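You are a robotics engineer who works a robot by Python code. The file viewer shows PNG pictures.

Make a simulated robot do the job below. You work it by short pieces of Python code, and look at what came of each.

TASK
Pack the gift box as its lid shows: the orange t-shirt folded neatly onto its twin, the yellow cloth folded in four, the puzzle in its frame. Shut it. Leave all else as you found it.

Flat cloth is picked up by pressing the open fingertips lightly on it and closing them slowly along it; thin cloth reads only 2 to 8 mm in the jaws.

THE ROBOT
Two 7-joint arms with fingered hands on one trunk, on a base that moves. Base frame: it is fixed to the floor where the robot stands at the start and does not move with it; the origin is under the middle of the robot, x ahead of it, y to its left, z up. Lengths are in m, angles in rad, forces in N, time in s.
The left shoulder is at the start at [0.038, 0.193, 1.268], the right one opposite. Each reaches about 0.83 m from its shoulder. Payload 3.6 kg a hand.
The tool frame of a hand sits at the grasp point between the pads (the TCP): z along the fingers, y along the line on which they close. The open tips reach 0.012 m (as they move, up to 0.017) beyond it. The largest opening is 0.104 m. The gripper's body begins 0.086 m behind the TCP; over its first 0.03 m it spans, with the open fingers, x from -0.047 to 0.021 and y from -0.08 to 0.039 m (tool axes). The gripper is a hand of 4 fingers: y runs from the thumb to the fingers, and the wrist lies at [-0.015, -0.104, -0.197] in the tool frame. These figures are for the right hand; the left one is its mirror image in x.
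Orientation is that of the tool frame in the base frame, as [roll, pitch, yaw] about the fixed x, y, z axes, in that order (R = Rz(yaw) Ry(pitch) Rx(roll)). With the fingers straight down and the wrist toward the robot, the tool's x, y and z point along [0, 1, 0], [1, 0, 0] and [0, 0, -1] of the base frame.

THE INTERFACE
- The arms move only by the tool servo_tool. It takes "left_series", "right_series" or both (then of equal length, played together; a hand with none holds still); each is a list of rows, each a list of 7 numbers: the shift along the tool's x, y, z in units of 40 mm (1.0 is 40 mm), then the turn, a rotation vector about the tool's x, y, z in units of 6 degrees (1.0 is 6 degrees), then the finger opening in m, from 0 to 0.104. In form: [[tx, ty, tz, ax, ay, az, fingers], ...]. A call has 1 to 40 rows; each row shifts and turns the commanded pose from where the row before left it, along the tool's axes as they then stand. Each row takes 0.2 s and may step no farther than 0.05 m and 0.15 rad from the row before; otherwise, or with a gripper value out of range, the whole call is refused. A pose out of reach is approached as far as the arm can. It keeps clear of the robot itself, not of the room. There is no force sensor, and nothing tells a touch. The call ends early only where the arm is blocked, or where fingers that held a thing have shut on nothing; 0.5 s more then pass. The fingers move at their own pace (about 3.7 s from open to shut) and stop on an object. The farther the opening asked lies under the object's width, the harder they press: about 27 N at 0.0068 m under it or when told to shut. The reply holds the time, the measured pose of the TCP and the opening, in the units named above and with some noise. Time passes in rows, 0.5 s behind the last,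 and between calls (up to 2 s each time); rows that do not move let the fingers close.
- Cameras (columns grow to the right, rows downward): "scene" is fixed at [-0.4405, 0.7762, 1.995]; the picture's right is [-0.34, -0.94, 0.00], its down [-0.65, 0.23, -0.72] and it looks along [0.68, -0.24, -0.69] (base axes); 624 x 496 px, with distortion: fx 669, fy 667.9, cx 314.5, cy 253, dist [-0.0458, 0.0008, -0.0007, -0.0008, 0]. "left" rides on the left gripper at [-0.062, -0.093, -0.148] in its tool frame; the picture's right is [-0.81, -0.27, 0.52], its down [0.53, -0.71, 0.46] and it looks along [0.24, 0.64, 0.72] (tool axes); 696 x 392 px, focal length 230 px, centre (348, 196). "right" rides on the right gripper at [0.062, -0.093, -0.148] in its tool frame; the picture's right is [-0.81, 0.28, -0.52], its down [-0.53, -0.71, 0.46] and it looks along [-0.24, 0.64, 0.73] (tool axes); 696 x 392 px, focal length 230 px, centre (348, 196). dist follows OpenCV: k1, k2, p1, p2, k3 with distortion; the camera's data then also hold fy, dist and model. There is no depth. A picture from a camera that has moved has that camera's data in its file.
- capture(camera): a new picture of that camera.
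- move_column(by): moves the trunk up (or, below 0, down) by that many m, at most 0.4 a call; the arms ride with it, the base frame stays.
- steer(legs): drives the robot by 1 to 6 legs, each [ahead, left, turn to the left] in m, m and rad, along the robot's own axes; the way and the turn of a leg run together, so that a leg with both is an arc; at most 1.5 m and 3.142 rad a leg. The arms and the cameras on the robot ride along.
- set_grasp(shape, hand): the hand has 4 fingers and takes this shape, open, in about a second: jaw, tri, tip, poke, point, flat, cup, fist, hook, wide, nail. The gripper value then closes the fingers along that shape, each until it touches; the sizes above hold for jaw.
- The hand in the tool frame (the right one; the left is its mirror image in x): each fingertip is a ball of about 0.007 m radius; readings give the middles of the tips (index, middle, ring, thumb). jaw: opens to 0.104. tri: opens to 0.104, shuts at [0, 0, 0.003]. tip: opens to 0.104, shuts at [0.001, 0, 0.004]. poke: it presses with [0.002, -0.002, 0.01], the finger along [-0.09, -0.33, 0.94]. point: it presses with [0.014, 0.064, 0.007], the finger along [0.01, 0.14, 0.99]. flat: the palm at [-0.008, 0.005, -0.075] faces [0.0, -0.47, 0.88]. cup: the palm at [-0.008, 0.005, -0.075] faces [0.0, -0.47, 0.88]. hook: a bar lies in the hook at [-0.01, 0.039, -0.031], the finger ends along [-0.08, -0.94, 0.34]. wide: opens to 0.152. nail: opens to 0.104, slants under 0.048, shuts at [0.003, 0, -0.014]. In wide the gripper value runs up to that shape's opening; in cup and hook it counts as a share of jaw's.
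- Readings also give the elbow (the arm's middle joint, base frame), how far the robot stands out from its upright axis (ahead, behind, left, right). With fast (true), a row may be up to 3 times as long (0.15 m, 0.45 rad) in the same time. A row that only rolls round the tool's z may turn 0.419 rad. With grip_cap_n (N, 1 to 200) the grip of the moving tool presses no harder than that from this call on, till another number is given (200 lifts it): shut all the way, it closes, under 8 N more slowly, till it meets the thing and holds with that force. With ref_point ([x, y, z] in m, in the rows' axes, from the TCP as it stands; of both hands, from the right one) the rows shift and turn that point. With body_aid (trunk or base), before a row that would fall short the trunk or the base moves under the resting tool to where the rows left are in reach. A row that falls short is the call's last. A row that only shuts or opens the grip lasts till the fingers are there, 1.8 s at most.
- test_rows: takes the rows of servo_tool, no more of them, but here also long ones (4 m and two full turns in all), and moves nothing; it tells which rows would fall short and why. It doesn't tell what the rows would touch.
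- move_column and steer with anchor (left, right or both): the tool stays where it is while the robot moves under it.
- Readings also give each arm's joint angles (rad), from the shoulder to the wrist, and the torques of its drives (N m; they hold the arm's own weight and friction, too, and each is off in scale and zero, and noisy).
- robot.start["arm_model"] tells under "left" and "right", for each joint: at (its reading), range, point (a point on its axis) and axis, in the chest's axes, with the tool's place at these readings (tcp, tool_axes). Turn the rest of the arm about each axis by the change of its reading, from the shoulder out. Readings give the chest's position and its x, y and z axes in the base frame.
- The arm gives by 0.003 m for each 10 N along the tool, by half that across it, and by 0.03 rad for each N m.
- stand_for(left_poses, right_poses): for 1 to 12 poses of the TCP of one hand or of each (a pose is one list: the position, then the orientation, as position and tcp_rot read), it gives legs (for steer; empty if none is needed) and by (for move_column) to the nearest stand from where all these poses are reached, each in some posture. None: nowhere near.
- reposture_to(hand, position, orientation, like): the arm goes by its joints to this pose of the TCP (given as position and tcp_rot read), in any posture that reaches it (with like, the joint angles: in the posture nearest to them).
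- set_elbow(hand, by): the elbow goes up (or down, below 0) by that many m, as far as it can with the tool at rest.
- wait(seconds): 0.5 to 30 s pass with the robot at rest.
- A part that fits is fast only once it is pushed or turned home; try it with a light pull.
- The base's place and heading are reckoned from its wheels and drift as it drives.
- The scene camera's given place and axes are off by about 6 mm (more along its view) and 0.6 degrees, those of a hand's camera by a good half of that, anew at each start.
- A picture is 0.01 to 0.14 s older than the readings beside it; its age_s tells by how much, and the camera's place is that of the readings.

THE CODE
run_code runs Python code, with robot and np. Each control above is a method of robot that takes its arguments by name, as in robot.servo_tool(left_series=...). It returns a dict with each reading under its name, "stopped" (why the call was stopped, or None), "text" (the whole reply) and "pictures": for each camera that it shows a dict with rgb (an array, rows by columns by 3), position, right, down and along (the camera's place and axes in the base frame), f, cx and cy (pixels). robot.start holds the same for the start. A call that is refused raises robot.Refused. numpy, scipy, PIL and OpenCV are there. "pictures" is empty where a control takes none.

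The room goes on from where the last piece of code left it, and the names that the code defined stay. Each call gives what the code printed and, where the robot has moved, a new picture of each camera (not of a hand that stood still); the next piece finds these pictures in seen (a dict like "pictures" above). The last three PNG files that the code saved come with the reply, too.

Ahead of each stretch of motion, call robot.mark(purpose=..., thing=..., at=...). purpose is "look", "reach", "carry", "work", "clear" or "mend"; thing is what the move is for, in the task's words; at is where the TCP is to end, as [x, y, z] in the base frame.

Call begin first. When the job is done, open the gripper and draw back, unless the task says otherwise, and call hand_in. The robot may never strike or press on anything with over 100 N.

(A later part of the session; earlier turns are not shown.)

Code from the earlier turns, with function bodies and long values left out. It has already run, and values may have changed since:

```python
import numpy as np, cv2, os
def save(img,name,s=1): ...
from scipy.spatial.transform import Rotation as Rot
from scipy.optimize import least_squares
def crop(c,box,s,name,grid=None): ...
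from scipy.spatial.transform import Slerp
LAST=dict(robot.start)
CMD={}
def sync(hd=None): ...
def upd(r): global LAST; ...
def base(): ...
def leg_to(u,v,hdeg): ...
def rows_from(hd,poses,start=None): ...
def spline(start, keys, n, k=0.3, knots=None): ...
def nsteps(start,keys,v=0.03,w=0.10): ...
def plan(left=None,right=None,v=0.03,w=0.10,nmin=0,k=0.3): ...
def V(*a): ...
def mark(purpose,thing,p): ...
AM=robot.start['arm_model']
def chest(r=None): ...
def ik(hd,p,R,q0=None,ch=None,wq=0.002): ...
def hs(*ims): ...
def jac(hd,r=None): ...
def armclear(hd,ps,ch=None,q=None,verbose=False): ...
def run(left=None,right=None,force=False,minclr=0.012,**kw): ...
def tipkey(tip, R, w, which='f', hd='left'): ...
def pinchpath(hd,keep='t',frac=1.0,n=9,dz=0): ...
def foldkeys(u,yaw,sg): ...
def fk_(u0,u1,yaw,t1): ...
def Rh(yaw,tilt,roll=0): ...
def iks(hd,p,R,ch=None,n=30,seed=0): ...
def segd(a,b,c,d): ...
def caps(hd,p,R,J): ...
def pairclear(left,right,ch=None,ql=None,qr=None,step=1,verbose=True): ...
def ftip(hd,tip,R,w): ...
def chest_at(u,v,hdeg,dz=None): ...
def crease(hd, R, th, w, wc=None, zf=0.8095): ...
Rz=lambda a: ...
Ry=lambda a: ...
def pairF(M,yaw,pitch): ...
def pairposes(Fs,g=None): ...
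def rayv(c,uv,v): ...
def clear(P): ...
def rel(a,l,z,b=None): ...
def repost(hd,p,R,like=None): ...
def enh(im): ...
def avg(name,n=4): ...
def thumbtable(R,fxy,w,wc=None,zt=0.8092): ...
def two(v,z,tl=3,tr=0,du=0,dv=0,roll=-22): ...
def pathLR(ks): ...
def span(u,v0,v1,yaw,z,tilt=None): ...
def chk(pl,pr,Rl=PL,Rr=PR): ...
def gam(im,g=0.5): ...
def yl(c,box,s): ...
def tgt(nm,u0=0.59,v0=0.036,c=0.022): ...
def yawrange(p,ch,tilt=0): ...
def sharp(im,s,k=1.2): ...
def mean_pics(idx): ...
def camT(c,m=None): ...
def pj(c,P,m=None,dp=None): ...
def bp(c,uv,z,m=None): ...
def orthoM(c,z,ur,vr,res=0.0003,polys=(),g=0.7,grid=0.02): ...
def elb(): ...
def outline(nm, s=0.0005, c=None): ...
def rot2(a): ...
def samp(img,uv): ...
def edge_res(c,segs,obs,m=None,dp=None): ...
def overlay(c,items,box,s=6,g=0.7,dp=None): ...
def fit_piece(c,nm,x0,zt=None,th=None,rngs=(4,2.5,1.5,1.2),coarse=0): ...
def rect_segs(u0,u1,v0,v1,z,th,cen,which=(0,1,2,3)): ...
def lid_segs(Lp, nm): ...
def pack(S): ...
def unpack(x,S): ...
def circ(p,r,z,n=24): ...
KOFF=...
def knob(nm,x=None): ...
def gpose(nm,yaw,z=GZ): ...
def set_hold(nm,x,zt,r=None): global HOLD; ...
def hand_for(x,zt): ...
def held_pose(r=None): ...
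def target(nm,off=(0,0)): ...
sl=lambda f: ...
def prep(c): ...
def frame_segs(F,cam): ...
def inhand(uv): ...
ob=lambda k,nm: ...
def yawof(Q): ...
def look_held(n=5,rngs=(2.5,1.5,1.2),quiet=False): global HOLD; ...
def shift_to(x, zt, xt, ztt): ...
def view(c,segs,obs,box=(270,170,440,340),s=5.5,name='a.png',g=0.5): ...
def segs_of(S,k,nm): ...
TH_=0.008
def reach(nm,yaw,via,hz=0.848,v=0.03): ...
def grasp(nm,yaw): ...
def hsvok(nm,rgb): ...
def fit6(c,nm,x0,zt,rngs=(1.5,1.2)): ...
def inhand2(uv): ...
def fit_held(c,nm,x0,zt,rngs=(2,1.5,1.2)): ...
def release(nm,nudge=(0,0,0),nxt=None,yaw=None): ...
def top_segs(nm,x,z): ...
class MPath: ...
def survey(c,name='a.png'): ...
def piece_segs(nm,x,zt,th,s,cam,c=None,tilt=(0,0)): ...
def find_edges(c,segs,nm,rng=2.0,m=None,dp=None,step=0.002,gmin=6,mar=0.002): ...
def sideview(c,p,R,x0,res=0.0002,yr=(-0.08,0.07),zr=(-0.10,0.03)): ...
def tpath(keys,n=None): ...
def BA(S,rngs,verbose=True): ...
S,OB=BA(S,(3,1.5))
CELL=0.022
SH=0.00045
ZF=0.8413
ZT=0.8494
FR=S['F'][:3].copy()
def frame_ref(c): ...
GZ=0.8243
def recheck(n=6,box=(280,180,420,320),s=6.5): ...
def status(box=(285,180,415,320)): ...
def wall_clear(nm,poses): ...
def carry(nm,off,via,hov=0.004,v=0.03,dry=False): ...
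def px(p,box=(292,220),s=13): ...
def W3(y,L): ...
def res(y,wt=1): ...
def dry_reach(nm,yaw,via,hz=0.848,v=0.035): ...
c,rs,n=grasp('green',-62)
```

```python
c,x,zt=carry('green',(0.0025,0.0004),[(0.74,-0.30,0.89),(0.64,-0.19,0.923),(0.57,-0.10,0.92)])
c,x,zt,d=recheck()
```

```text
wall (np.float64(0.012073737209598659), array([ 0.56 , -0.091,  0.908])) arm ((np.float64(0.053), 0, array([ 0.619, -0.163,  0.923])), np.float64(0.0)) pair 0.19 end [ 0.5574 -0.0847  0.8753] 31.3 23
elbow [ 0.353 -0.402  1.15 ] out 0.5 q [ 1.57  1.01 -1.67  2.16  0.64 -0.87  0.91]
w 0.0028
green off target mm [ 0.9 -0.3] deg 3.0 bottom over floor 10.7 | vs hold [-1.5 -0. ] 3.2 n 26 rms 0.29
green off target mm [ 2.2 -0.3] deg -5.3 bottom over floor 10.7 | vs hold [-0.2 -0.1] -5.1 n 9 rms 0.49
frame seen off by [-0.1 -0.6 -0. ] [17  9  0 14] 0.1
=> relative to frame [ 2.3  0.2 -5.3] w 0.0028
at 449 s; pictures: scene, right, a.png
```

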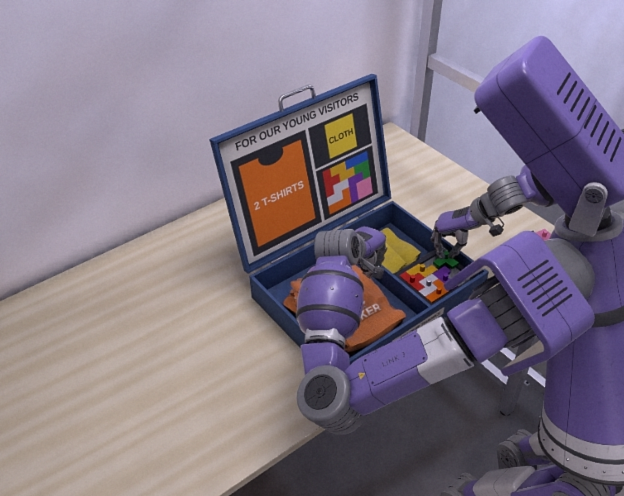

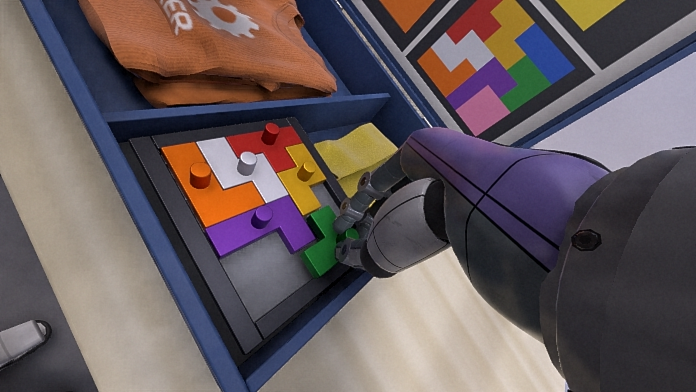

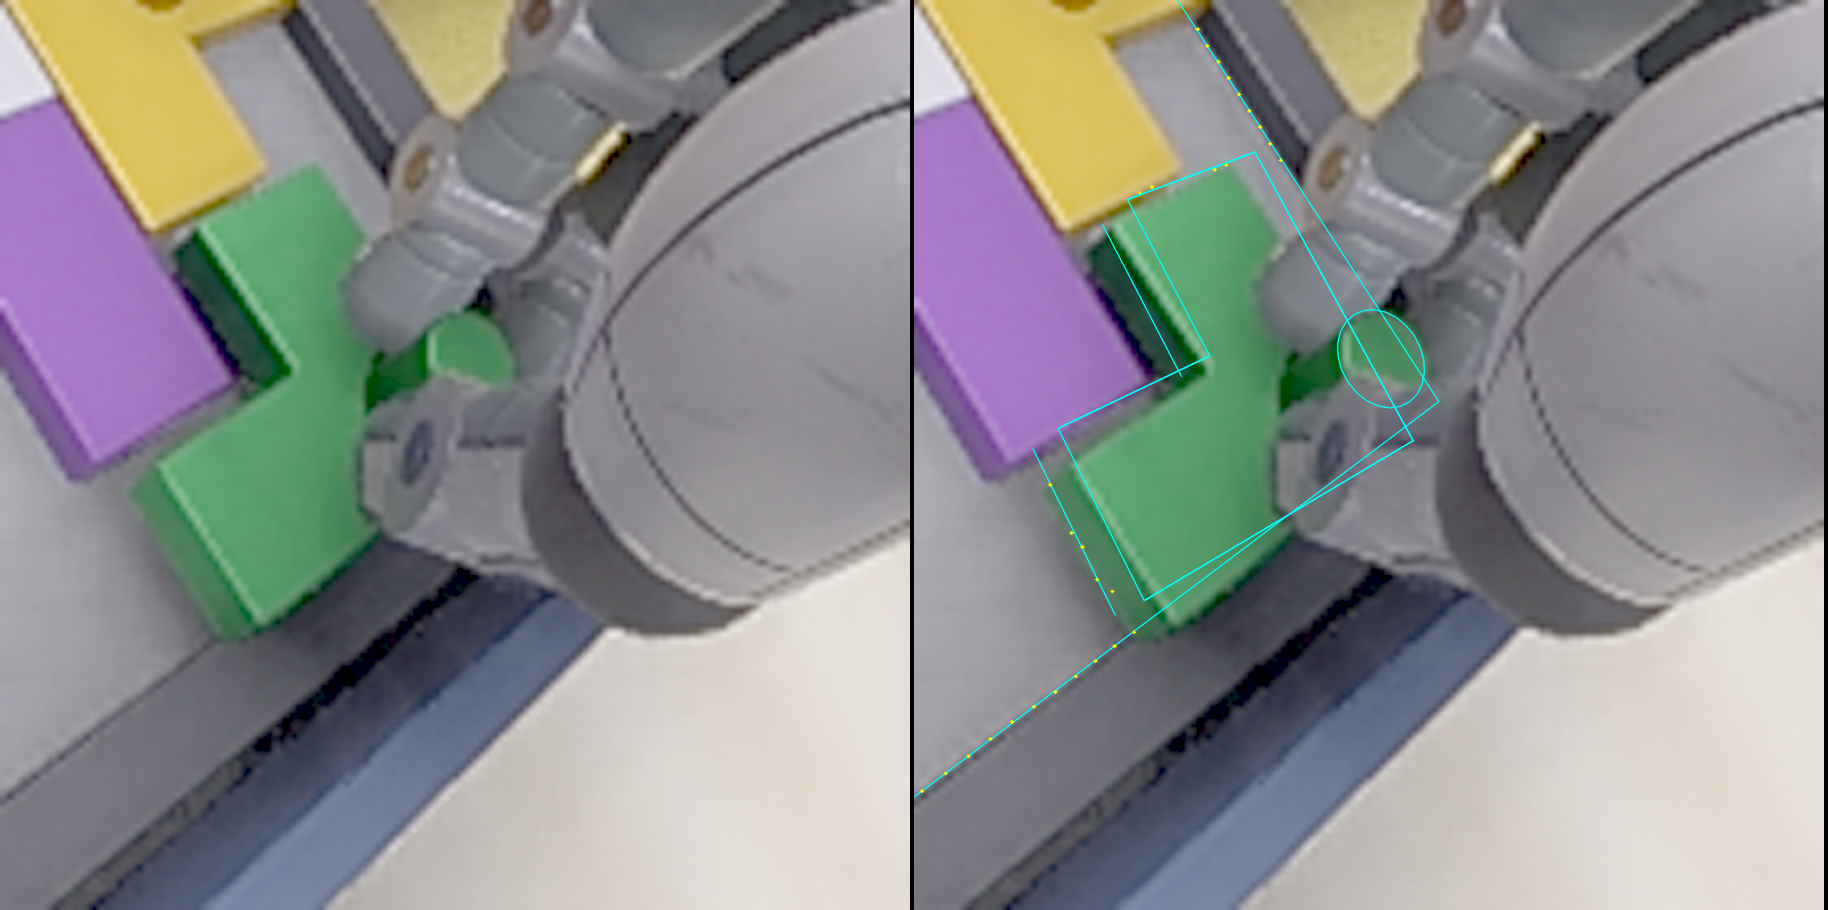

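```python
print(outline('green',SH).round(4))
def W3n(nm,y,L):
    Q=Rot.from_rotvec([y[4],y[5],0]).as_matrix()@Rot.from_euler('z',y[2]).as_matrix(); k=np.r_[KOFF[nm],0.008]
    k0=np.r_[y[:2]+rot2(y[2])@np.array(KOFF[nm]),y[3]+0.008]
    return k0+(np.atleast_2d(L)-k)@Q.T
x1=target('green')+np.array([0.0009,-0.0003,np.radians(3.0)]); set_hold('green',x1,zt)
c,x,zt,d=recheck(10,box=(292,196,372,286),s=11)
print(fit6(c,'green',x,zt)[0]-np.r_[x,zt,0,0])
```

```text
[[-0.0252 -0.0179]
 [ 0.0179 -0.0179]
 [ 0.0179  0.0252]
 [-0.0032  0.0252]
 [-0.0032  0.0032]
 [-0.0252  0.0032]]
green off target mm [ 1.  -1.2] deg 3.0 bottom over floor 10.7 | vs hold [ 0.1 -0.9] 0.0 n 37 rms 0.39
frame seen off by [-0.1 -0.6 -0. ] [17  9  0 14] 0.1
=> relative to frame [ 1.1 -0.6  3. ] w 0.0028
[ 0.     -0.0006 -0.0366 -0.      0.0053 -0.0487]
at 449 s; pictures: a.png
```

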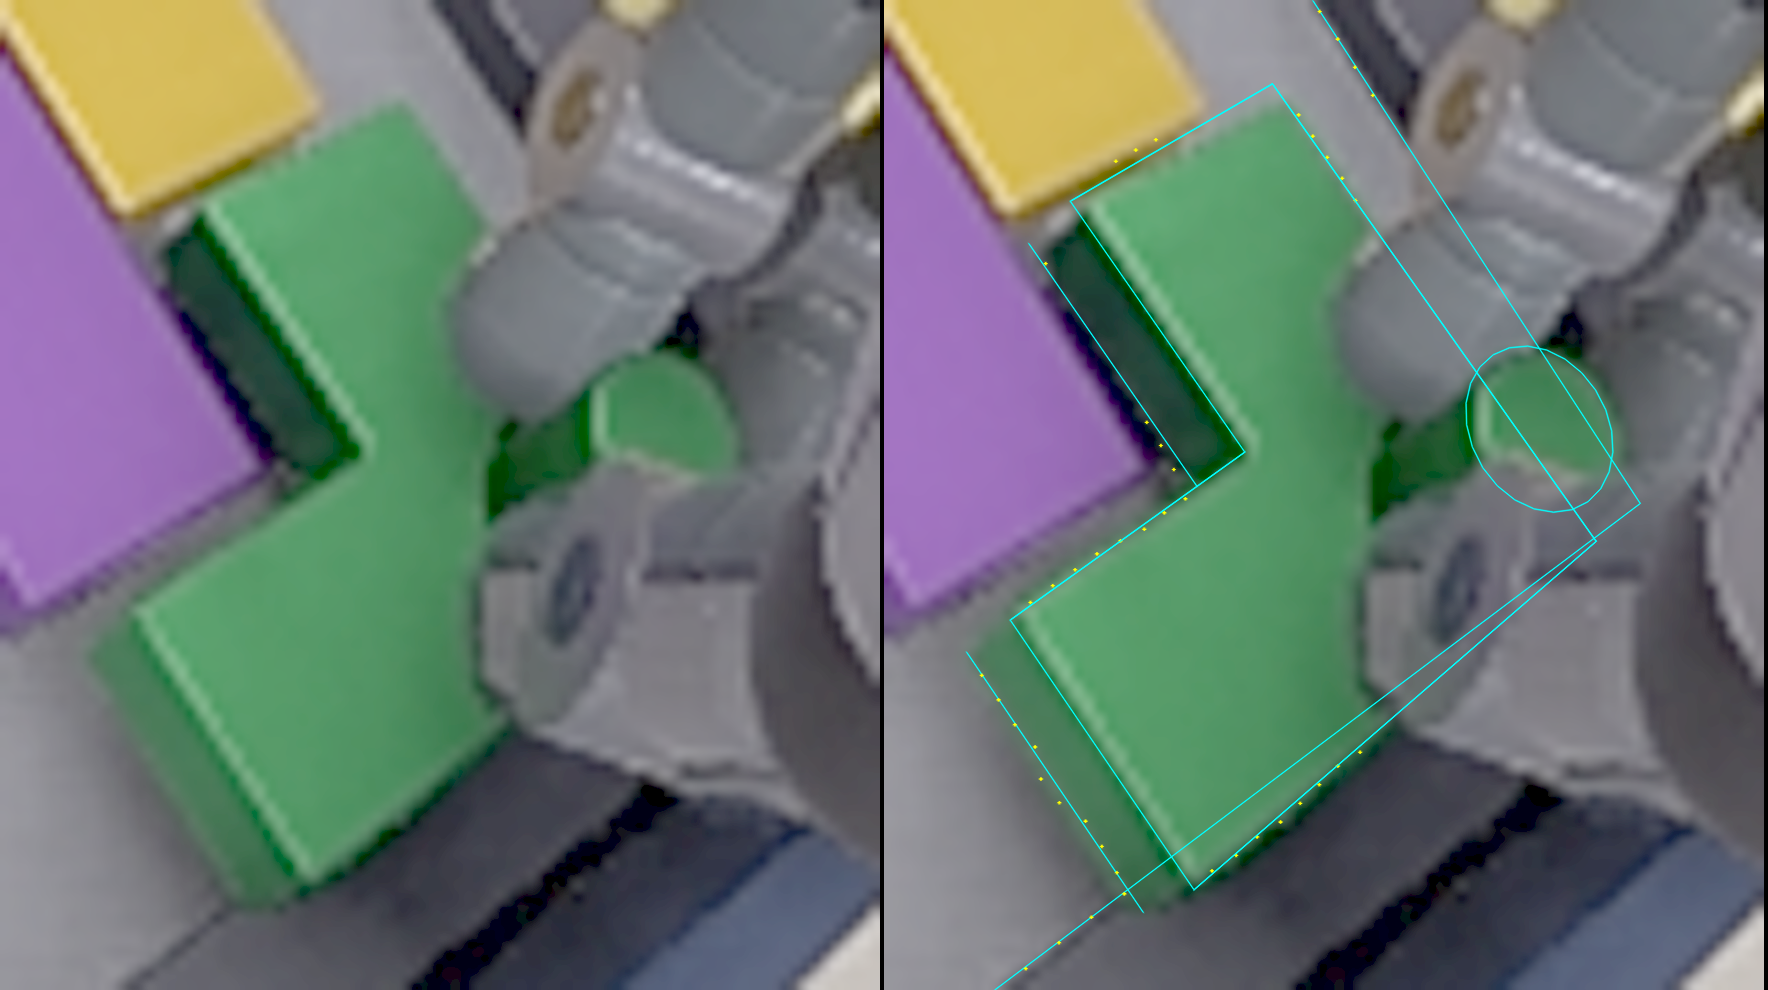

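```python
def manual(c,nm,x,zt,pts,box,s,lines=(),kn=(),show=True):
    P=lambda p:np.array(box[:2])+np.array(p)/s-0.5
    def res(y,wt):
        r=[(pj(c,W3n(nm,y,L))[0]-P(p)) for L,p in pts]
        for (A,Bq),ps in lines:
            a,b=pj(c,W3n(nm,y,[A,Bq])); t=(b-a)/np.linalg.norm(b-a); r.append(np.array([t[0]*(P(p)-a)[1]-t[1]*(P(p)-a)[0] for p in ps]))
        if len(kn):
            th=np.linspace(0,2*np.pi,720); K=pj(c,W3n(nm,y,np.c_[KOFF[nm][0]+0.0058*np.cos(th),KOFF[nm][1]+0.0058*np.sin(th),np.full(720,0.016)]))
            r.append(np.array([np.linalg.norm(K-P(p),axis=1).min() for p in kn]))
        return np.r_[np.concatenate(r),(y[3]-zt)*600*wt,y[4:]*15*wt]
    out=[]
    for wt in (100,1,0.3):
        s_=least_squares(res,np.r_[x,zt,0,0],args=(wt,),x_scale=[.001,.001,.03,.001,.03,.03]); y=s_.x; out.append(y)
        print(wt,((y[:3]-target(nm))*[1000,1000,57.3]).round(1),'dz',((y[3]-zt)*1000).round(1),'tilt',np.degrees(y[4:]).round(1),s_.fun[:-3].std().round(2),s_.fun[:-3].round(1))
    y=out[0]
    if show:
        it=[(top_segs(nm,y[:3],zt),None),(top_segs(nm,y[:3],zt-TH_),None),(circ(knob(nm,y[:3]),0.006,zt+0.016),None)]
        save(hs(gam(crop(c,box,s,None),0.45),overlay(c,it,np.array(box),s,0.45)),'a.png')
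    return out
pts=[([0.0179,0.0252,0],(400,98)),([-0.0032,0.0252,0],(198,209)),([-0.0032,0.0032,0],(363,452)),([-0.0252,0.0032,0],(131,612)),([-0.0252,-0.0179,0],(308,893)),([-0.0252,0.0032,-TH_],(86,655)),([-0.0252,-0.0179,-TH_],(253,917))]
out=manual(c,'green',x,zt,pts,(292,196,372,286),11,kn=[(590,410),(650,350),(700,365),(737,440)])
```

```text
100 [ 1.2 -1.7  1.9] dz 0.0 tilt [-0.  0.] 0.44 [ 0.1 -0.8 -0.1 -0.6  0.4  0.3 -0.1  0.6  0.1 -0.1  0.  -0.4  0.5 -0.3  0.1  0.5  1.   0.5]
1 [ 0.9 -1.5  1.1] dz 0.6 tilt [-1.7  0.9] 0.32 [ 0.  -0.2 -0.2 -0.4  0.4  0.4 -0.2  0.2  0.2 -0.3 -0.1 -0.4  0.6 -0.   0.   0.2  0.7  0.4]
0.3 [ 0.5 -1.5  0.8] dz 1.4 tilt [-2.5  1.1] 0.3 [ 0.1 -0.  -0.2 -0.4  0.4  0.4 -0.4  0.1  0.1 -0.3 -0.2 -0.4  0.6  0.2  0.1  0.   0.5  0.2]
at 449 s; pictures: a.png
```

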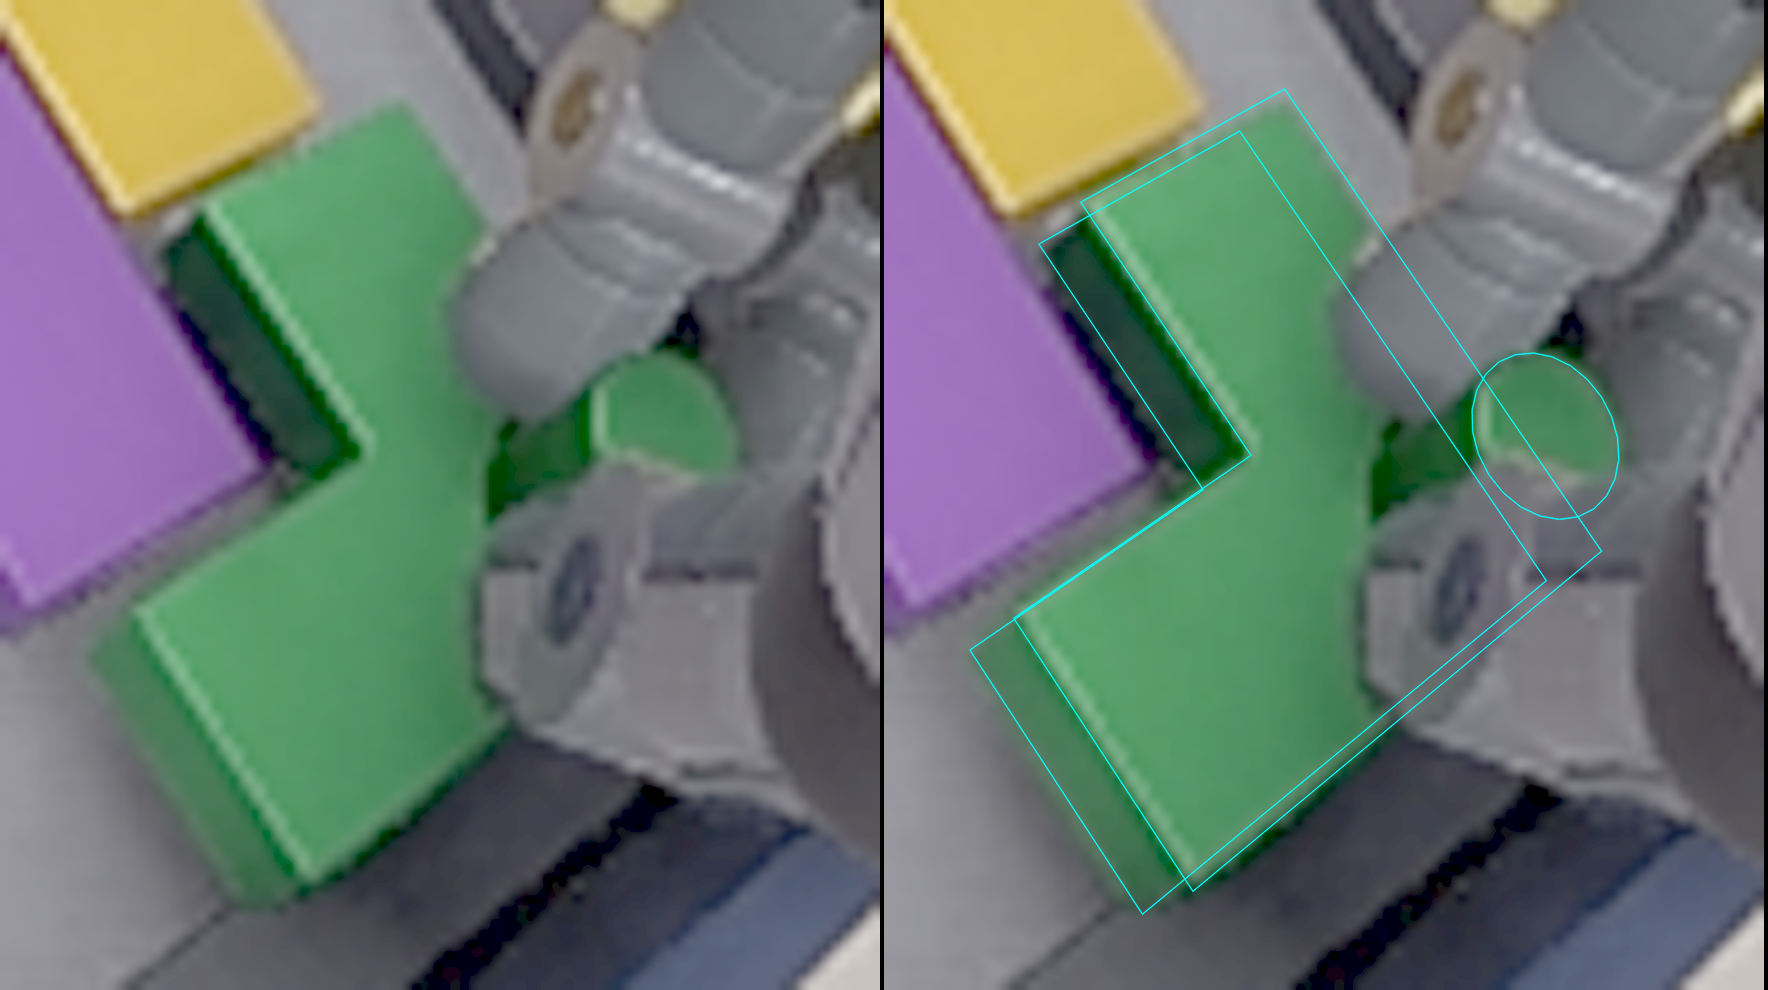

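```python
def nom(r,cc): return FR[:2]+rot2(FR[2])@(np.array([2.5-r,3.0-cc])*CELL)
for nm,p,(r,cc),sg in (('yel far-right',(322,106),(1,4),(-1,1)),('yel near-right',(128,222),(2,4),(1,1)),('pur far-right',(272,462),(2,5),(-1,1)),('pur near-right',(28,616),(3,5),(1,1))):
    q=bp(c,np.array([292,196])+np.array(p)/11-0.5,ZF+TH_); q=np.ravel(q)
    print(nm,((q[:2]-nom(r,cc)-np.array(sg)*SH)*1000).round(1))
```

```text
yel far-right [0.8 1.6]
yel near-right [1.  0.2]
pur far-right [1.5 1. ]
pur near-right [0.1 0.8]
at 449 s; pictures: none, as the robot has not moved
```

```python
x=target('green')+np.array([0.0010,-0.0016,np.radians(1.4)]); set_hold('green',x,zt)
xt=target('green',(0.0022,0.0001))
k1=shift_to(x,zt,xt,ZT+TH_+0.0018); k2=shift_to(x,zt,xt,ZF+TH_+0.0035)
mark('carry','green puzzle piece',k2[0]-V(0,0,0.003))
run(right=[k1,k1]+spline(k1,[k2],3),minclr=0.0); print(LAST['right_width']); c=status()
```

```text
0.0028
kin off [2.6 0.3 0.3] bottom 4.1
at 450 s; pictures: scene, right, a.png
```

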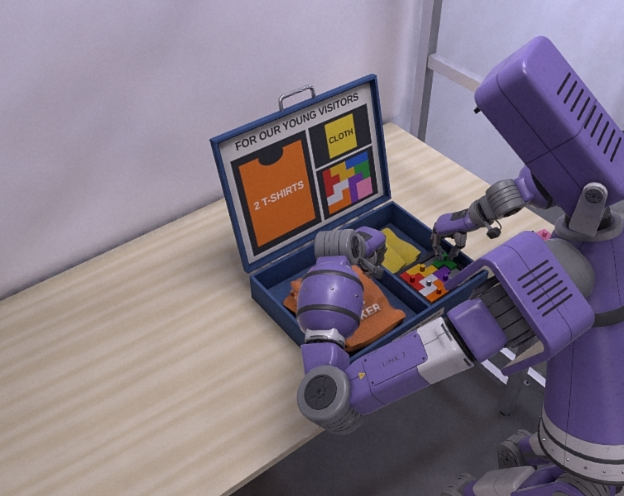

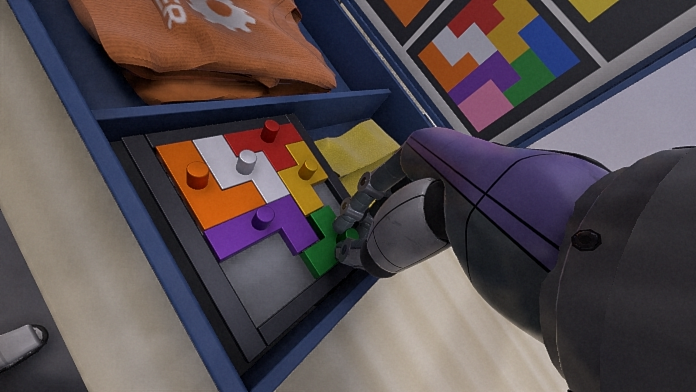

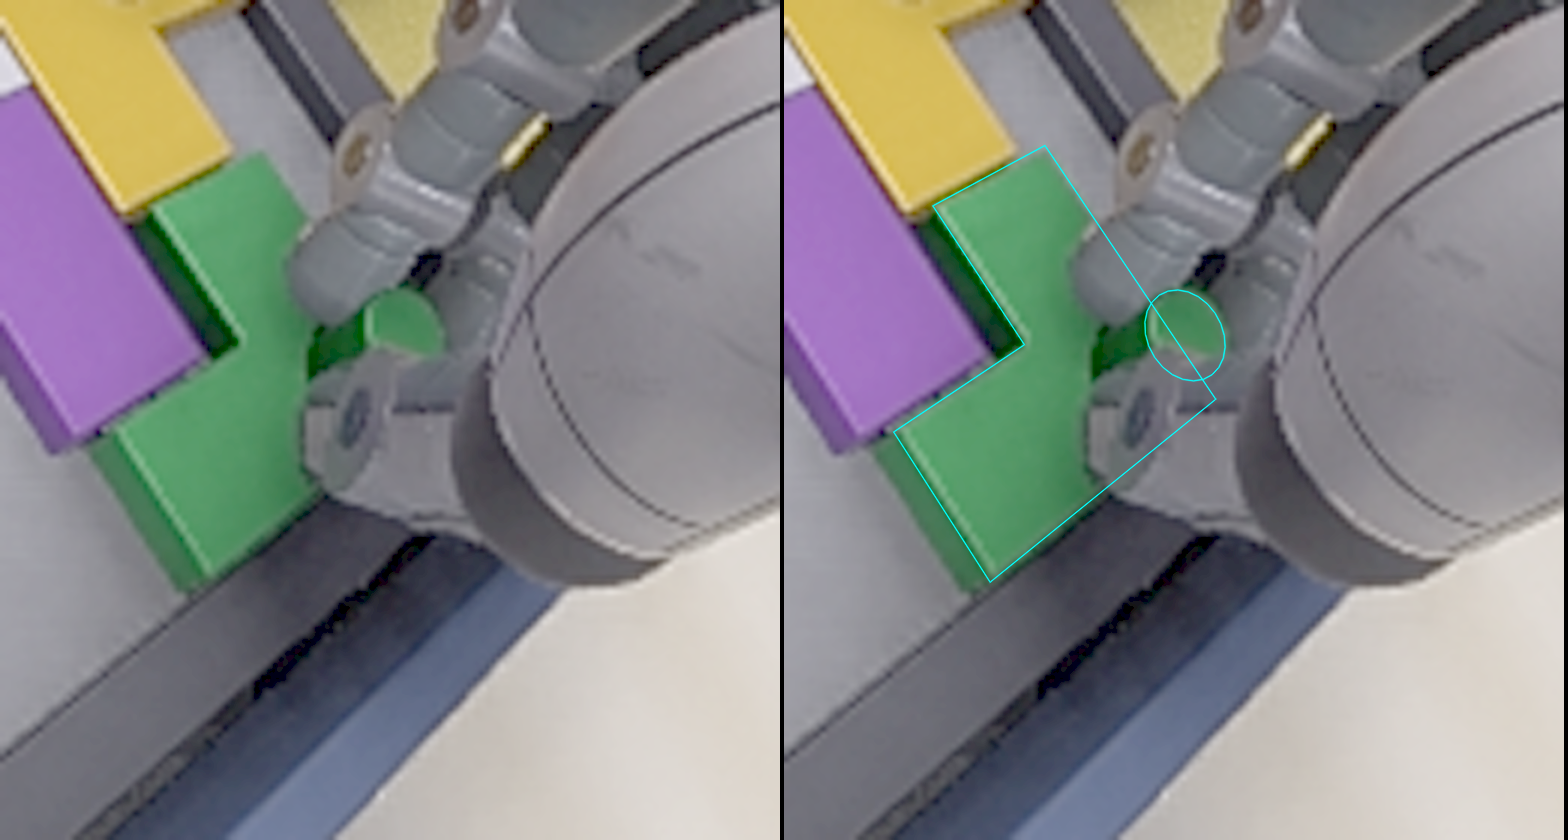

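```python
p,R,w=CMD['right']; k3=(p+V(-0.0004,0,-0.0032),R,0); k4=(p+V(-0.0017,0.0001,-0.0034),R,0)
run(right=spline(CMD['right'],[k3],2)+spline(k3,[k4],2),minclr=0.0); print(LAST['right_width']); c=status()
```

```text
0.0028
kin off [1.4 0.2 0.4] bottom 0.5
at 451 s; pictures: scene, right, a.png
```

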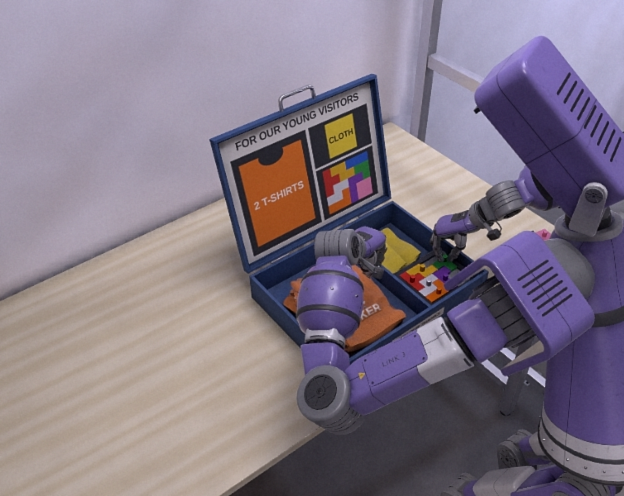

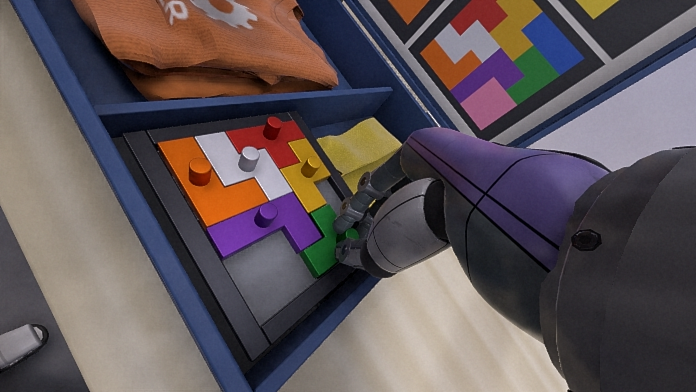

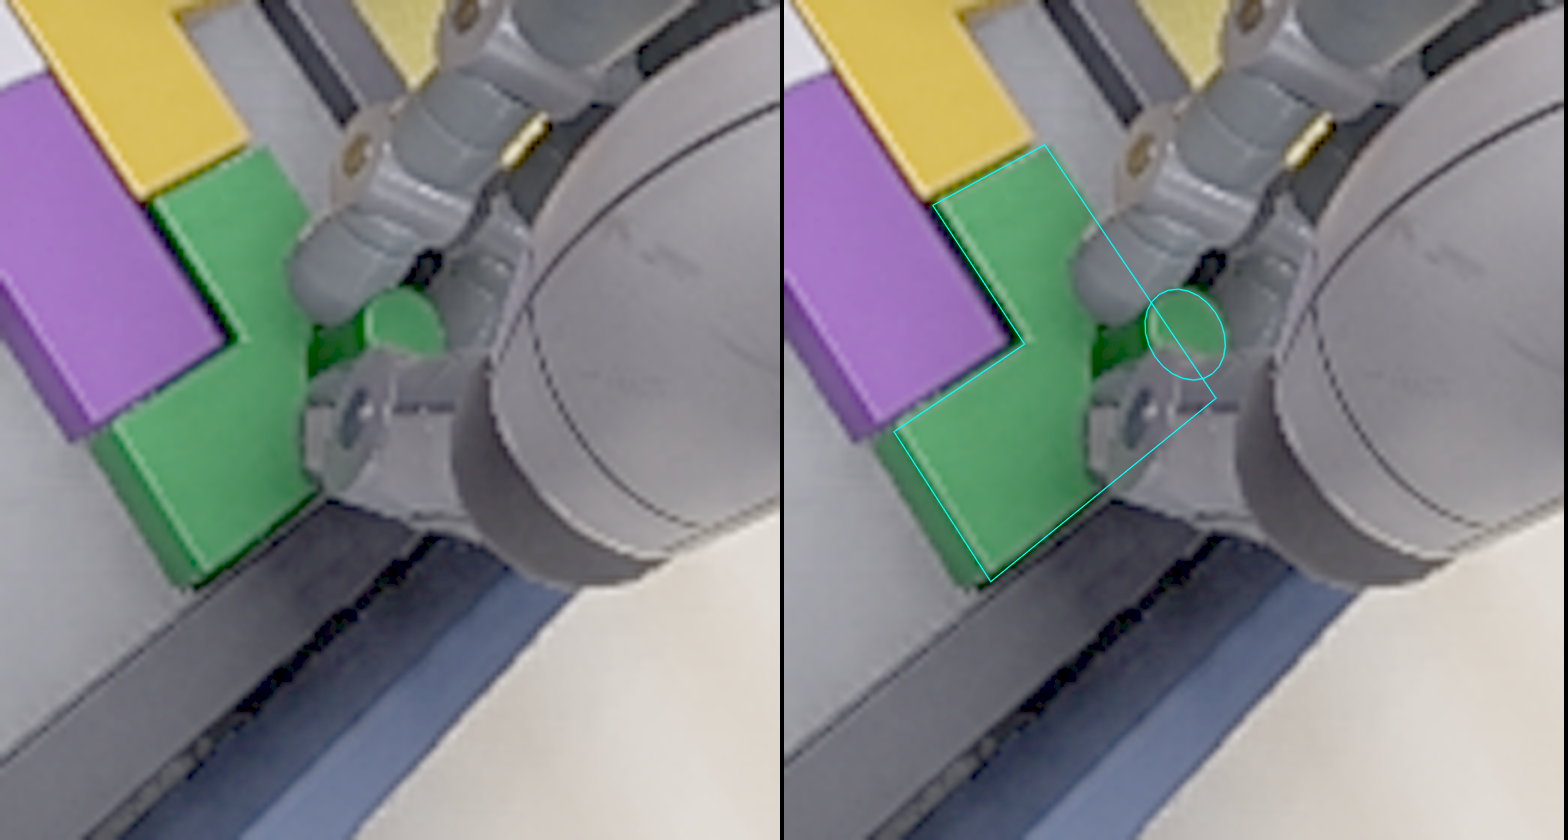

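```python
def simpath(keys,ch,q=None,start=None,n=None):
    st=start or CMD['right']; ps=spline(st,keys,n or max(8,nsteps(st,keys,0.04,0.14))); vmin=9; q4=0; em=0; cl=9
    for p,R,g in ps:
        q,e,J=ik('right',np.array(p),R,q,ch); vmin=min(vmin,J[3][1]); q4=max(q4,q[3]); em=max(em,e)
        cl=min(cl,min(clear(J[3]+(J[5]-J[3])*t)-0.058 for t in (0,.25,.5,.75)))
    return q,'elbv %.3f q4max %.2f e %.4f clr %.3f'%(vmin,q4,em,cl),ps[-1],J[3].round(3)
print(chest()[0],base())
for (bu,bv,h,dz) in ((0.122,0.039,-0.4,0),(0.122,0.039,-0.4,0.06),(0.04,0.039,-0.4,0),(0.04,0.08,-0.4,0),(0.06,0.039,-15,0),(0.04,0.06,-12,0),(0.06,0.10,-20,0)):
    ch=chest_at(bu,bv,h,dz); print('---',bu,bv,h,dz)
    st=(V(0.54,-0.12,0.92),Rh(35,0,0),0.026); q0,e,J=ik('right',st[0],st[1],None,ch)
    for nm,yp,yl in (('blue',60,-33),('blue',85,-8),('blue',-60,27),('pink',-10,0),('pink',-100,0),('pink',60,-20)):
        p,R=gpose(nm,yp,GZ); q,s1,e1,el=simpath([(p+V(0.02,0.06,0.08),R,0.026),(p,R,0.026)],ch,q0,st)
        k=knob(nm,target(nm)); q,s2,e2,el2=simpath([(p+V(0.0,0.05,0.09),R,0),(np.r_[k,0.92],Rh(yl,0,0),0),(np.r_[k,0.864],Rh(yl,0,0),0)],ch,q,e1)
        print(nm,yp,s1,el,'|',s2,el2)
```

```text
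[0.1616 0.0399 1.2344] [ 0.1221  0.0394 -0.3821]
--- 0.122 0.039 -0.4 0
blue 60 elbv -0.465 q4max 2.27 e 0.0000 clr 0.002 [ 0.217 -0.463  1.2  ] | elbv -0.466 q4max 2.41 e 0.0000 clr 0.001 [ 0.42  -0.298  1.088]
blue 85 elbv -0.458 q4max 2.26 e 0.0000 clr 0.009 [ 0.247 -0.456  1.186] | elbv -0.462 q4max 2.30 e 0.0000 clr 0.005 [ 0.394 -0.338  1.094]
blue -60 elbv -0.440 q4max 2.44 e 0.0000 clr 0.027 [ 0.275 -0.44   1.145] | elbv -0.440 q4max 2.49 e 0.0010 clr 0.027 [ 0.379 -0.377  1.137]
pink -10 elbv -0.466 q4max 2.30 e 0.0000 clr 0.001 [ 0.182 -0.466  1.215] | elbv -0.466 q4max 2.49 e 0.0066 clr 0.001 [ 0.378 -0.371  1.119]
pink -100 elbv -0.439 q4max 2.39 e 0.0000 clr 0.028 [ 0.281 -0.439  1.149] | elbv -0.442 q4max 2.47 e 0.0000 clr 0.025 [ 0.383 -0.369  1.127]
pink 60 elbv -0.465 q4max 2.26 e 0.0000 clr -0.017 [ 0.222 -0.462  1.199] | elbv -0.466 q4max 2.49 e 0.0028 clr -0.014 [ 0.388 -0.339  1.086]
--- 0.122 0.039 -0.4 0.06
blue 60 elbv -0.465 q4max 2.27 e 0.0000 clr 0.002 [ 0.217 -0.463  1.2  ] | elbv -0.466 q4max 2.41 e 0.0000 clr 0.001 [ 0.42  -0.298  1.088]
blue 85 elbv -0.458 q4max 2.26 e 0.0000 clr 0.009 [ 0.247 -0.456  1.186] | elbv -0.462 q4max 2.30 e 0.0000 clr 0.005 [ 0.394 -0.338  1.094]
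blue -60 elbv -0.440 q4max 2.44 e 0.0000 clr 0.027 [ 0.275 -0.44   1.145] | elbv -0.440 q4max 2.49 e 0.0010 clr 0.027 [ 0.379 -0.377  1.137]
pink -10 elbv -0.466 q4max 2.30 e 0.0000 clr 0.001 [ 0.182 -0.466  1.215] | elbv -0.466 q4max 2.49 e 0.0066 clr 0.001 [ 0.378 -0.371  1.119]
pink -100 elbv -0.439 q4max 2.39 e 0.0000 clr 0.028 [ 0.281 -0.439  1.149] | elbv -0.442 q4max 2.47 e 0.0000 clr 0.025 [ 0.383 -0.369  1.127]
pink 60 elbv -0.465 q4max 2.26 e 0.0000 clr -0.017 [ 0.222 -0.462  1.199] | elbv -0.466 q4max 2.49 e 0.0028 clr -0.014 [ 0.388 -0.339  1.086]
--- 0.04 0.039 -0.4 0
blue 60 elbv -0.449 q4max 1.96 e 0.0000 clr 0.018 [ 0.191 -0.447  1.17 ] | elbv -0.454 q4max 2.12 e 0.0000 clr 0.013 [ 0.353 -0.274  1.091]
blue 85 elbv -0.434 q4max 1.95 e 0.0000 clr 0.033 [ 0.223 -0.431  1.153] | elbv -0.443 q4max 1.99 e 0.0000 clr 0.024 [ 0.335 -0.313  1.1  ]
blue -60 elbv -0.418 q4max 2.15 e 0.0000 clr 0.049 [ 0.234 -0.418  1.131] | elbv -0.419 q4max 2.21 e 0.0000 clr 0.048 [ 0.326 -0.347  1.136]
pink -10 elbv -0.460 q4max 2.02 e 0.0000 clr 0.007 [ 0.157 -0.458  1.188] | elbv -0.463 q4max 2.24 e 0.0000 clr 0.004 [ 0.31  -0.357  1.121]
pink -100 elbv -0.408 q4max 2.09 e 0.0000 clr 0.059 [ 0.251 -0.408  1.127] | elbv -0.412 q4max 2.19 e 0.0000 clr 0.055 [ 0.313 -0.357  1.126]
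pink 60 elbv -0.449 q4max 1.95 e 0.0000 clr -0.012 [ 0.2   -0.442  1.16 ] | elbv -0.458 q4max 2.22 e 0.0000 clr -0.009 [ 0.314 -0.327  1.083]
--- 0.04 0.08 -0.4 0
blue 60 elbv -0.411 q4max 1.93 e 0.0000 clr 0.056 [ 0.186 -0.407  1.17 ] | elbv -0.417 q4max 2.09 e 0.0000 clr 0.050 [ 0.337 -0.265  1.096]
blue 85 elbv -0.396 q4max 1.92 e 0.0000 clr 0.067 [ 0.221 -0.39   1.151] | elbv -0.407 q4max 1.97 e 0.0000 clr 0.060 [ 0.316 -0.301  1.106]
blue -60 elbv -0.391 q4max 2.14 e 0.0000 clr 0.076 [ 0.215 -0.391  1.145] | elbv -0.393 q4max 2.21 e 0.0000 clr 0.074 [ 0.307 -0.329  1.142]
pink -10 elbv -0.421 q4max 1.95 e 0.0000 clr 0.046 [ 0.151 -0.419  1.192] | elbv -0.424 q4max 2.23 e 0.0000 clr 0.043 [ 0.284 -0.345  1.131]
pink -100 elbv -0.384 q4max 2.08 e 0.0000 clr 0.083 [ 0.241 -0.375  1.136] | elbv -0.383 q4max 2.22 e 0.0000 clr 0.084 [ 0.285 -0.345  1.133]
pink 60 elbv -0.408 q4max 1.92 e 0.0000 clr -0.000 [ 0.21  -0.395  1.152] | elbv -0.419 q4max 2.23 e 0.0000 clr 0.002 [ 0.292 -0.318  1.093]
--- 0.06 0.039 -15 0
blue 60 elbv -0.445 q4max 1.83 e 0.0000 clr 0.022 [ 0.171 -0.441  1.133] | elbv -0.451 q4max 2.00 e 0.0000 clr 0.016 [ 0.324 -0.258  1.076]
blue 85 elbv -0.425 q4max 1.83 e 0.0000 clr 0.042 [ 0.208 -0.42   1.121] | elbv -0.437 q4max 1.86 e 0.0000 clr 0.030 [ 0.309 -0.299  1.084]
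blue -60 elbv -0.409 q4max 2.03 e 0.0000 clr 0.058 [ 0.207 -0.409  1.096] | elbv -0.409 q4max 2.10 e 0.0000 clr 0.058 [ 0.305 -0.335  1.12 ]
pink -10 elbv -0.460 q4max 1.92 e 0.0000 clr 0.007 [ 0.133 -0.458  1.151] | elbv -0.465 q4max 2.13 e 0.0000 clr 0.002 [ 0.282 -0.35   1.1  ]
pink -100 elbv -0.400 q4max 1.97 e 0.0000 clr 0.067 [ 0.235 -0.394  1.102] | elbv -0.400 q4max 2.07 e 0.0000 clr 0.067 [ 0.296 -0.351  1.127]
pink 60 elbv -0.443 q4max 1.82 e 0.0000 clr -0.010 [ 0.185 -0.433  1.125] | elbv -0.457 q4max 2.11 e 0.0000 clr -0.007 [ 0.281 -0.316  1.058]
--- 0.04 0.06 -12 0
blue 60 elbv -0.422 q4max 1.78 e 0.0000 clr 0.045 [ 0.167 -0.417  1.131] | elbv -0.430 q4max 1.95 e 0.0000 clr 0.037 [ 0.312 -0.25   1.08 ]
blue 85 elbv -0.400 q4max 1.77 e 0.0000 clr 0.066 [ 0.208 -0.393  1.12 ] | elbv -0.415 q4max 1.81 e 0.0000 clr 0.052 [ 0.296 -0.289  1.089]
blue -60 elbv -0.393 q4max 2.00 e 0.0000 clr 0.074 [ 0.196 -0.393  1.104] | elbv -0.394 q4max 2.06 e 0.0000 clr 0.073 [ 0.291 -0.321  1.122]
pink -10 elbv -0.438 q4max 1.84 e 0.0000 clr 0.029 [ 0.13  -0.436  1.154] | elbv -0.443 q4max 2.09 e 0.0000 clr 0.024 [ 0.265 -0.341  1.106]
pink -100 elbv -0.384 q4max 1.93 e 0.0000 clr 0.083 [ 0.226 -0.371  1.099] | elbv -0.378 q4max 2.05 e 0.0000 clr 0.089 [ 0.267 -0.341  1.111]
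pink 60 elbv -0.418 q4max 1.77 e 0.0000 clr -0.002 [ 0.193 -0.402  1.123] | elbv -0.434 q4max 2.08 e 0.0000 clr 0.000 [ 0.267 -0.309  1.066]
--- 0.06 0.1 -20 0
blue 60 elbv -0.379 q4max 1.71 e 0.0000 clr 0.078 [ 0.162 -0.371  1.115] | elbv -0.389 q4max 1.89 e 0.0000 clr 0.078 [ 0.289 -0.231  1.072]
blue 85 elbv -0.360 q4max 1.70 e 0.0000 clr 0.079 [ 0.211 -0.343  1.111] | elbv -0.374 q4max 1.75 e 0.0000 clr 0.081 [ 0.271 -0.268  1.082]
blue -60 elbv -0.358 q4max 1.95 e 0.0000 clr 0.109 [ 0.168 -0.358  1.094] | elbv -0.361 q4max 2.02 e 0.0000 clr 0.106 [ 0.267 -0.296  1.114]
pink -10 elbv -0.398 q4max 1.74 e 0.0000 clr 0.069 [ 0.119 -0.393  1.139] | elbv -0.403 q4max 2.05 e 0.0000 clr 0.064 [ 0.23  -0.321  1.098]
pink -100 elbv -0.356 q4max 1.88 e 0.0000 clr 0.111 [ 0.214 -0.33   1.092] | elbv -0.342 q4max 2.04 e 0.0000 clr 0.125 [ 0.233 -0.322  1.102]
pink 60 elbv -0.373 q4max 1.70 e 0.0000 clr 0.015 [ 0.224 -0.335  1.115] | elbv -0.392 q4max 2.05 e 0.0000 clr 0.016 [ 0.234 -0.289  1.058]
at 451 s; pictures: none, as the robot has not moved
```

```python
c,_=release('green',(-0.0012,0.0,0.0),(0.548,-0.092,0.922),40); c_before=c; d0,fo=frame_ref(c)
```

```text
red [ 0.1  0.6 -0.1] 82 0.35
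   yellow [ 0.8  1.1 -0.1] 93 0.38
   white [0.6 0.7 0.1] 91 0.17
   orange [1.2 0.9 0.4] 94 0.24
   purple [ 0.2  1.5 -0.5] 78 0.41
   green [-0.3  0.2  0.2] 57 0.44
frame seen off by [-0.1 -0.3 -0. ] [13 12  0 13] 0.09
at 455 s; pictures: scene, right, a.png
```

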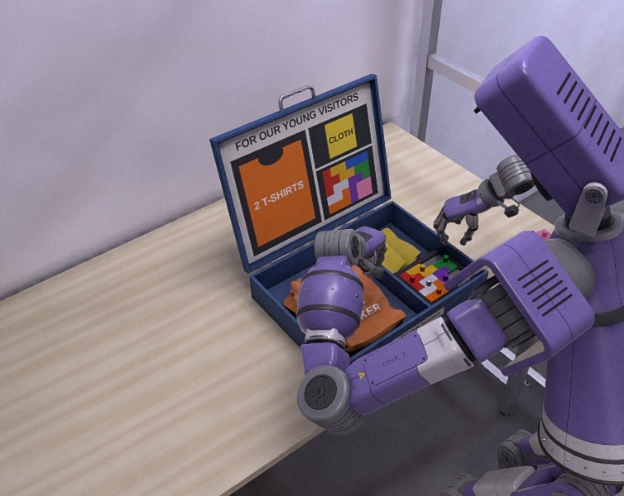

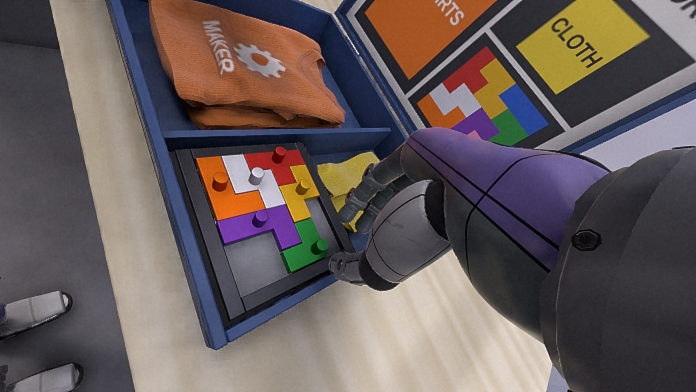

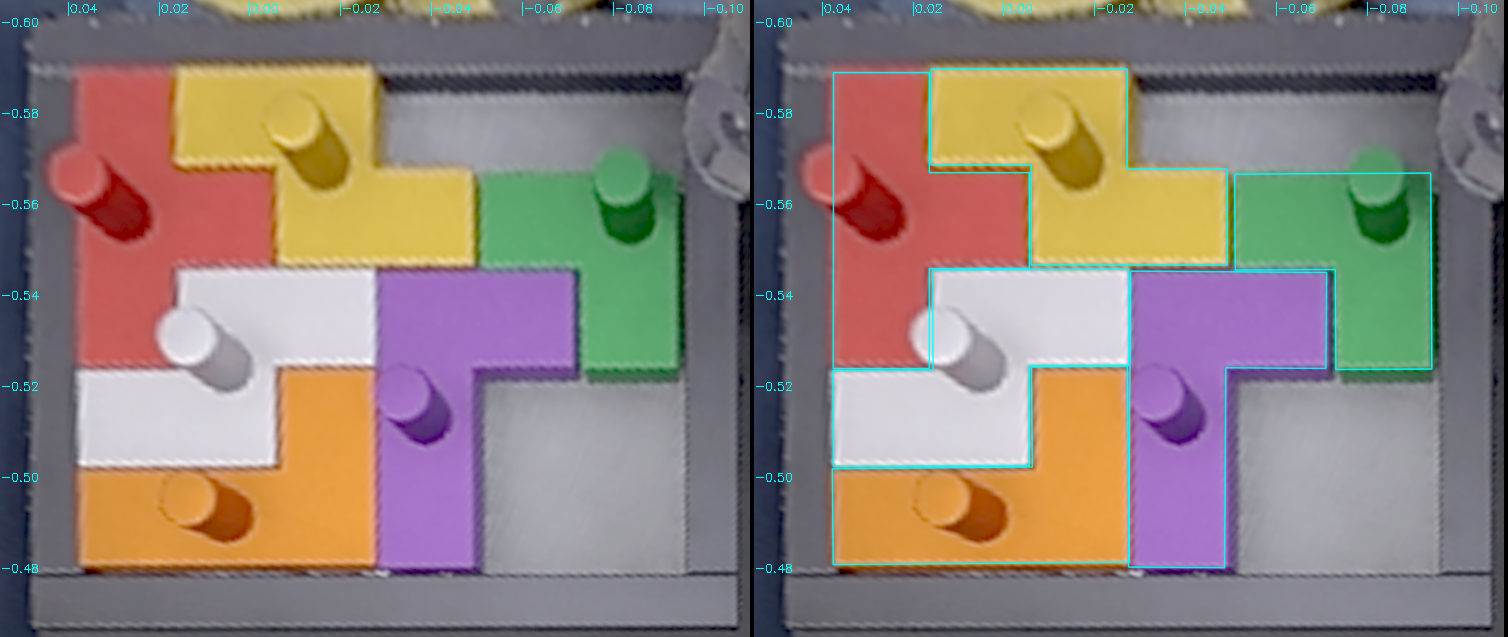

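```python
mark('reach','blue puzzle piece',np.r_[knob('blue'),GZ])
lg=leg_to(0.04,0.10,-0.4); print(lg)
r=robot.steer(legs=[lg] if np.ndim(lg)==1 else lg,anchor='right'); upd(r); sync(); print(r['stopped'],base(),CMD['right'][0],CMD['left'][0]); elb()
c=avg('right',6)
def relocate(c):
    cam=camT(c)[0]; d=np.zeros(3); F=S['F']; sg=lambda d:frame_segs(np.r_[F[:3]+d,F[3:]],cam)
    best=None
    for rng in (4,2.5,1.2):
        obs=find_edges(c,sg(d),'F',rng,step=0.003)
        d=least_squares(lambda d:np.r_[edge_res(c,sg(d),obs),d*[20,20,30]],d,loss='soft_l1',f_scale=0.3,x_scale=[.001,.001,.01]).x
    print((d*[1000,1000,57.3]).round(2),np.bincount(obs[:,0].astype(int),minlength=4),edge_res(c,sg(d),obs).std().round(2))
    save(overlay(c,[(sg(d),obs)],np.array((170,130,370,330)),5,0.5),'a.png'); return d
d1=relocate(c)
```

```text
[-0.08245047506845543, 0.0601808975381025, -0.00031271015298666284]
None [ 0.0422  0.1016 -0.3248] [ 0.5487 -0.0927  0.9222] [0.474  0.2199 0.9751]
elbow [ 0.265 -0.354  1.19 ] out 0.52 q [ 1.77  1.08 -1.67  1.87  1.3  -0.7   0.17]
[-0.27 -0.59 -0.03] [13 12  0 13] 0.08
at 457 s; pictures: scene, left, a.png
```

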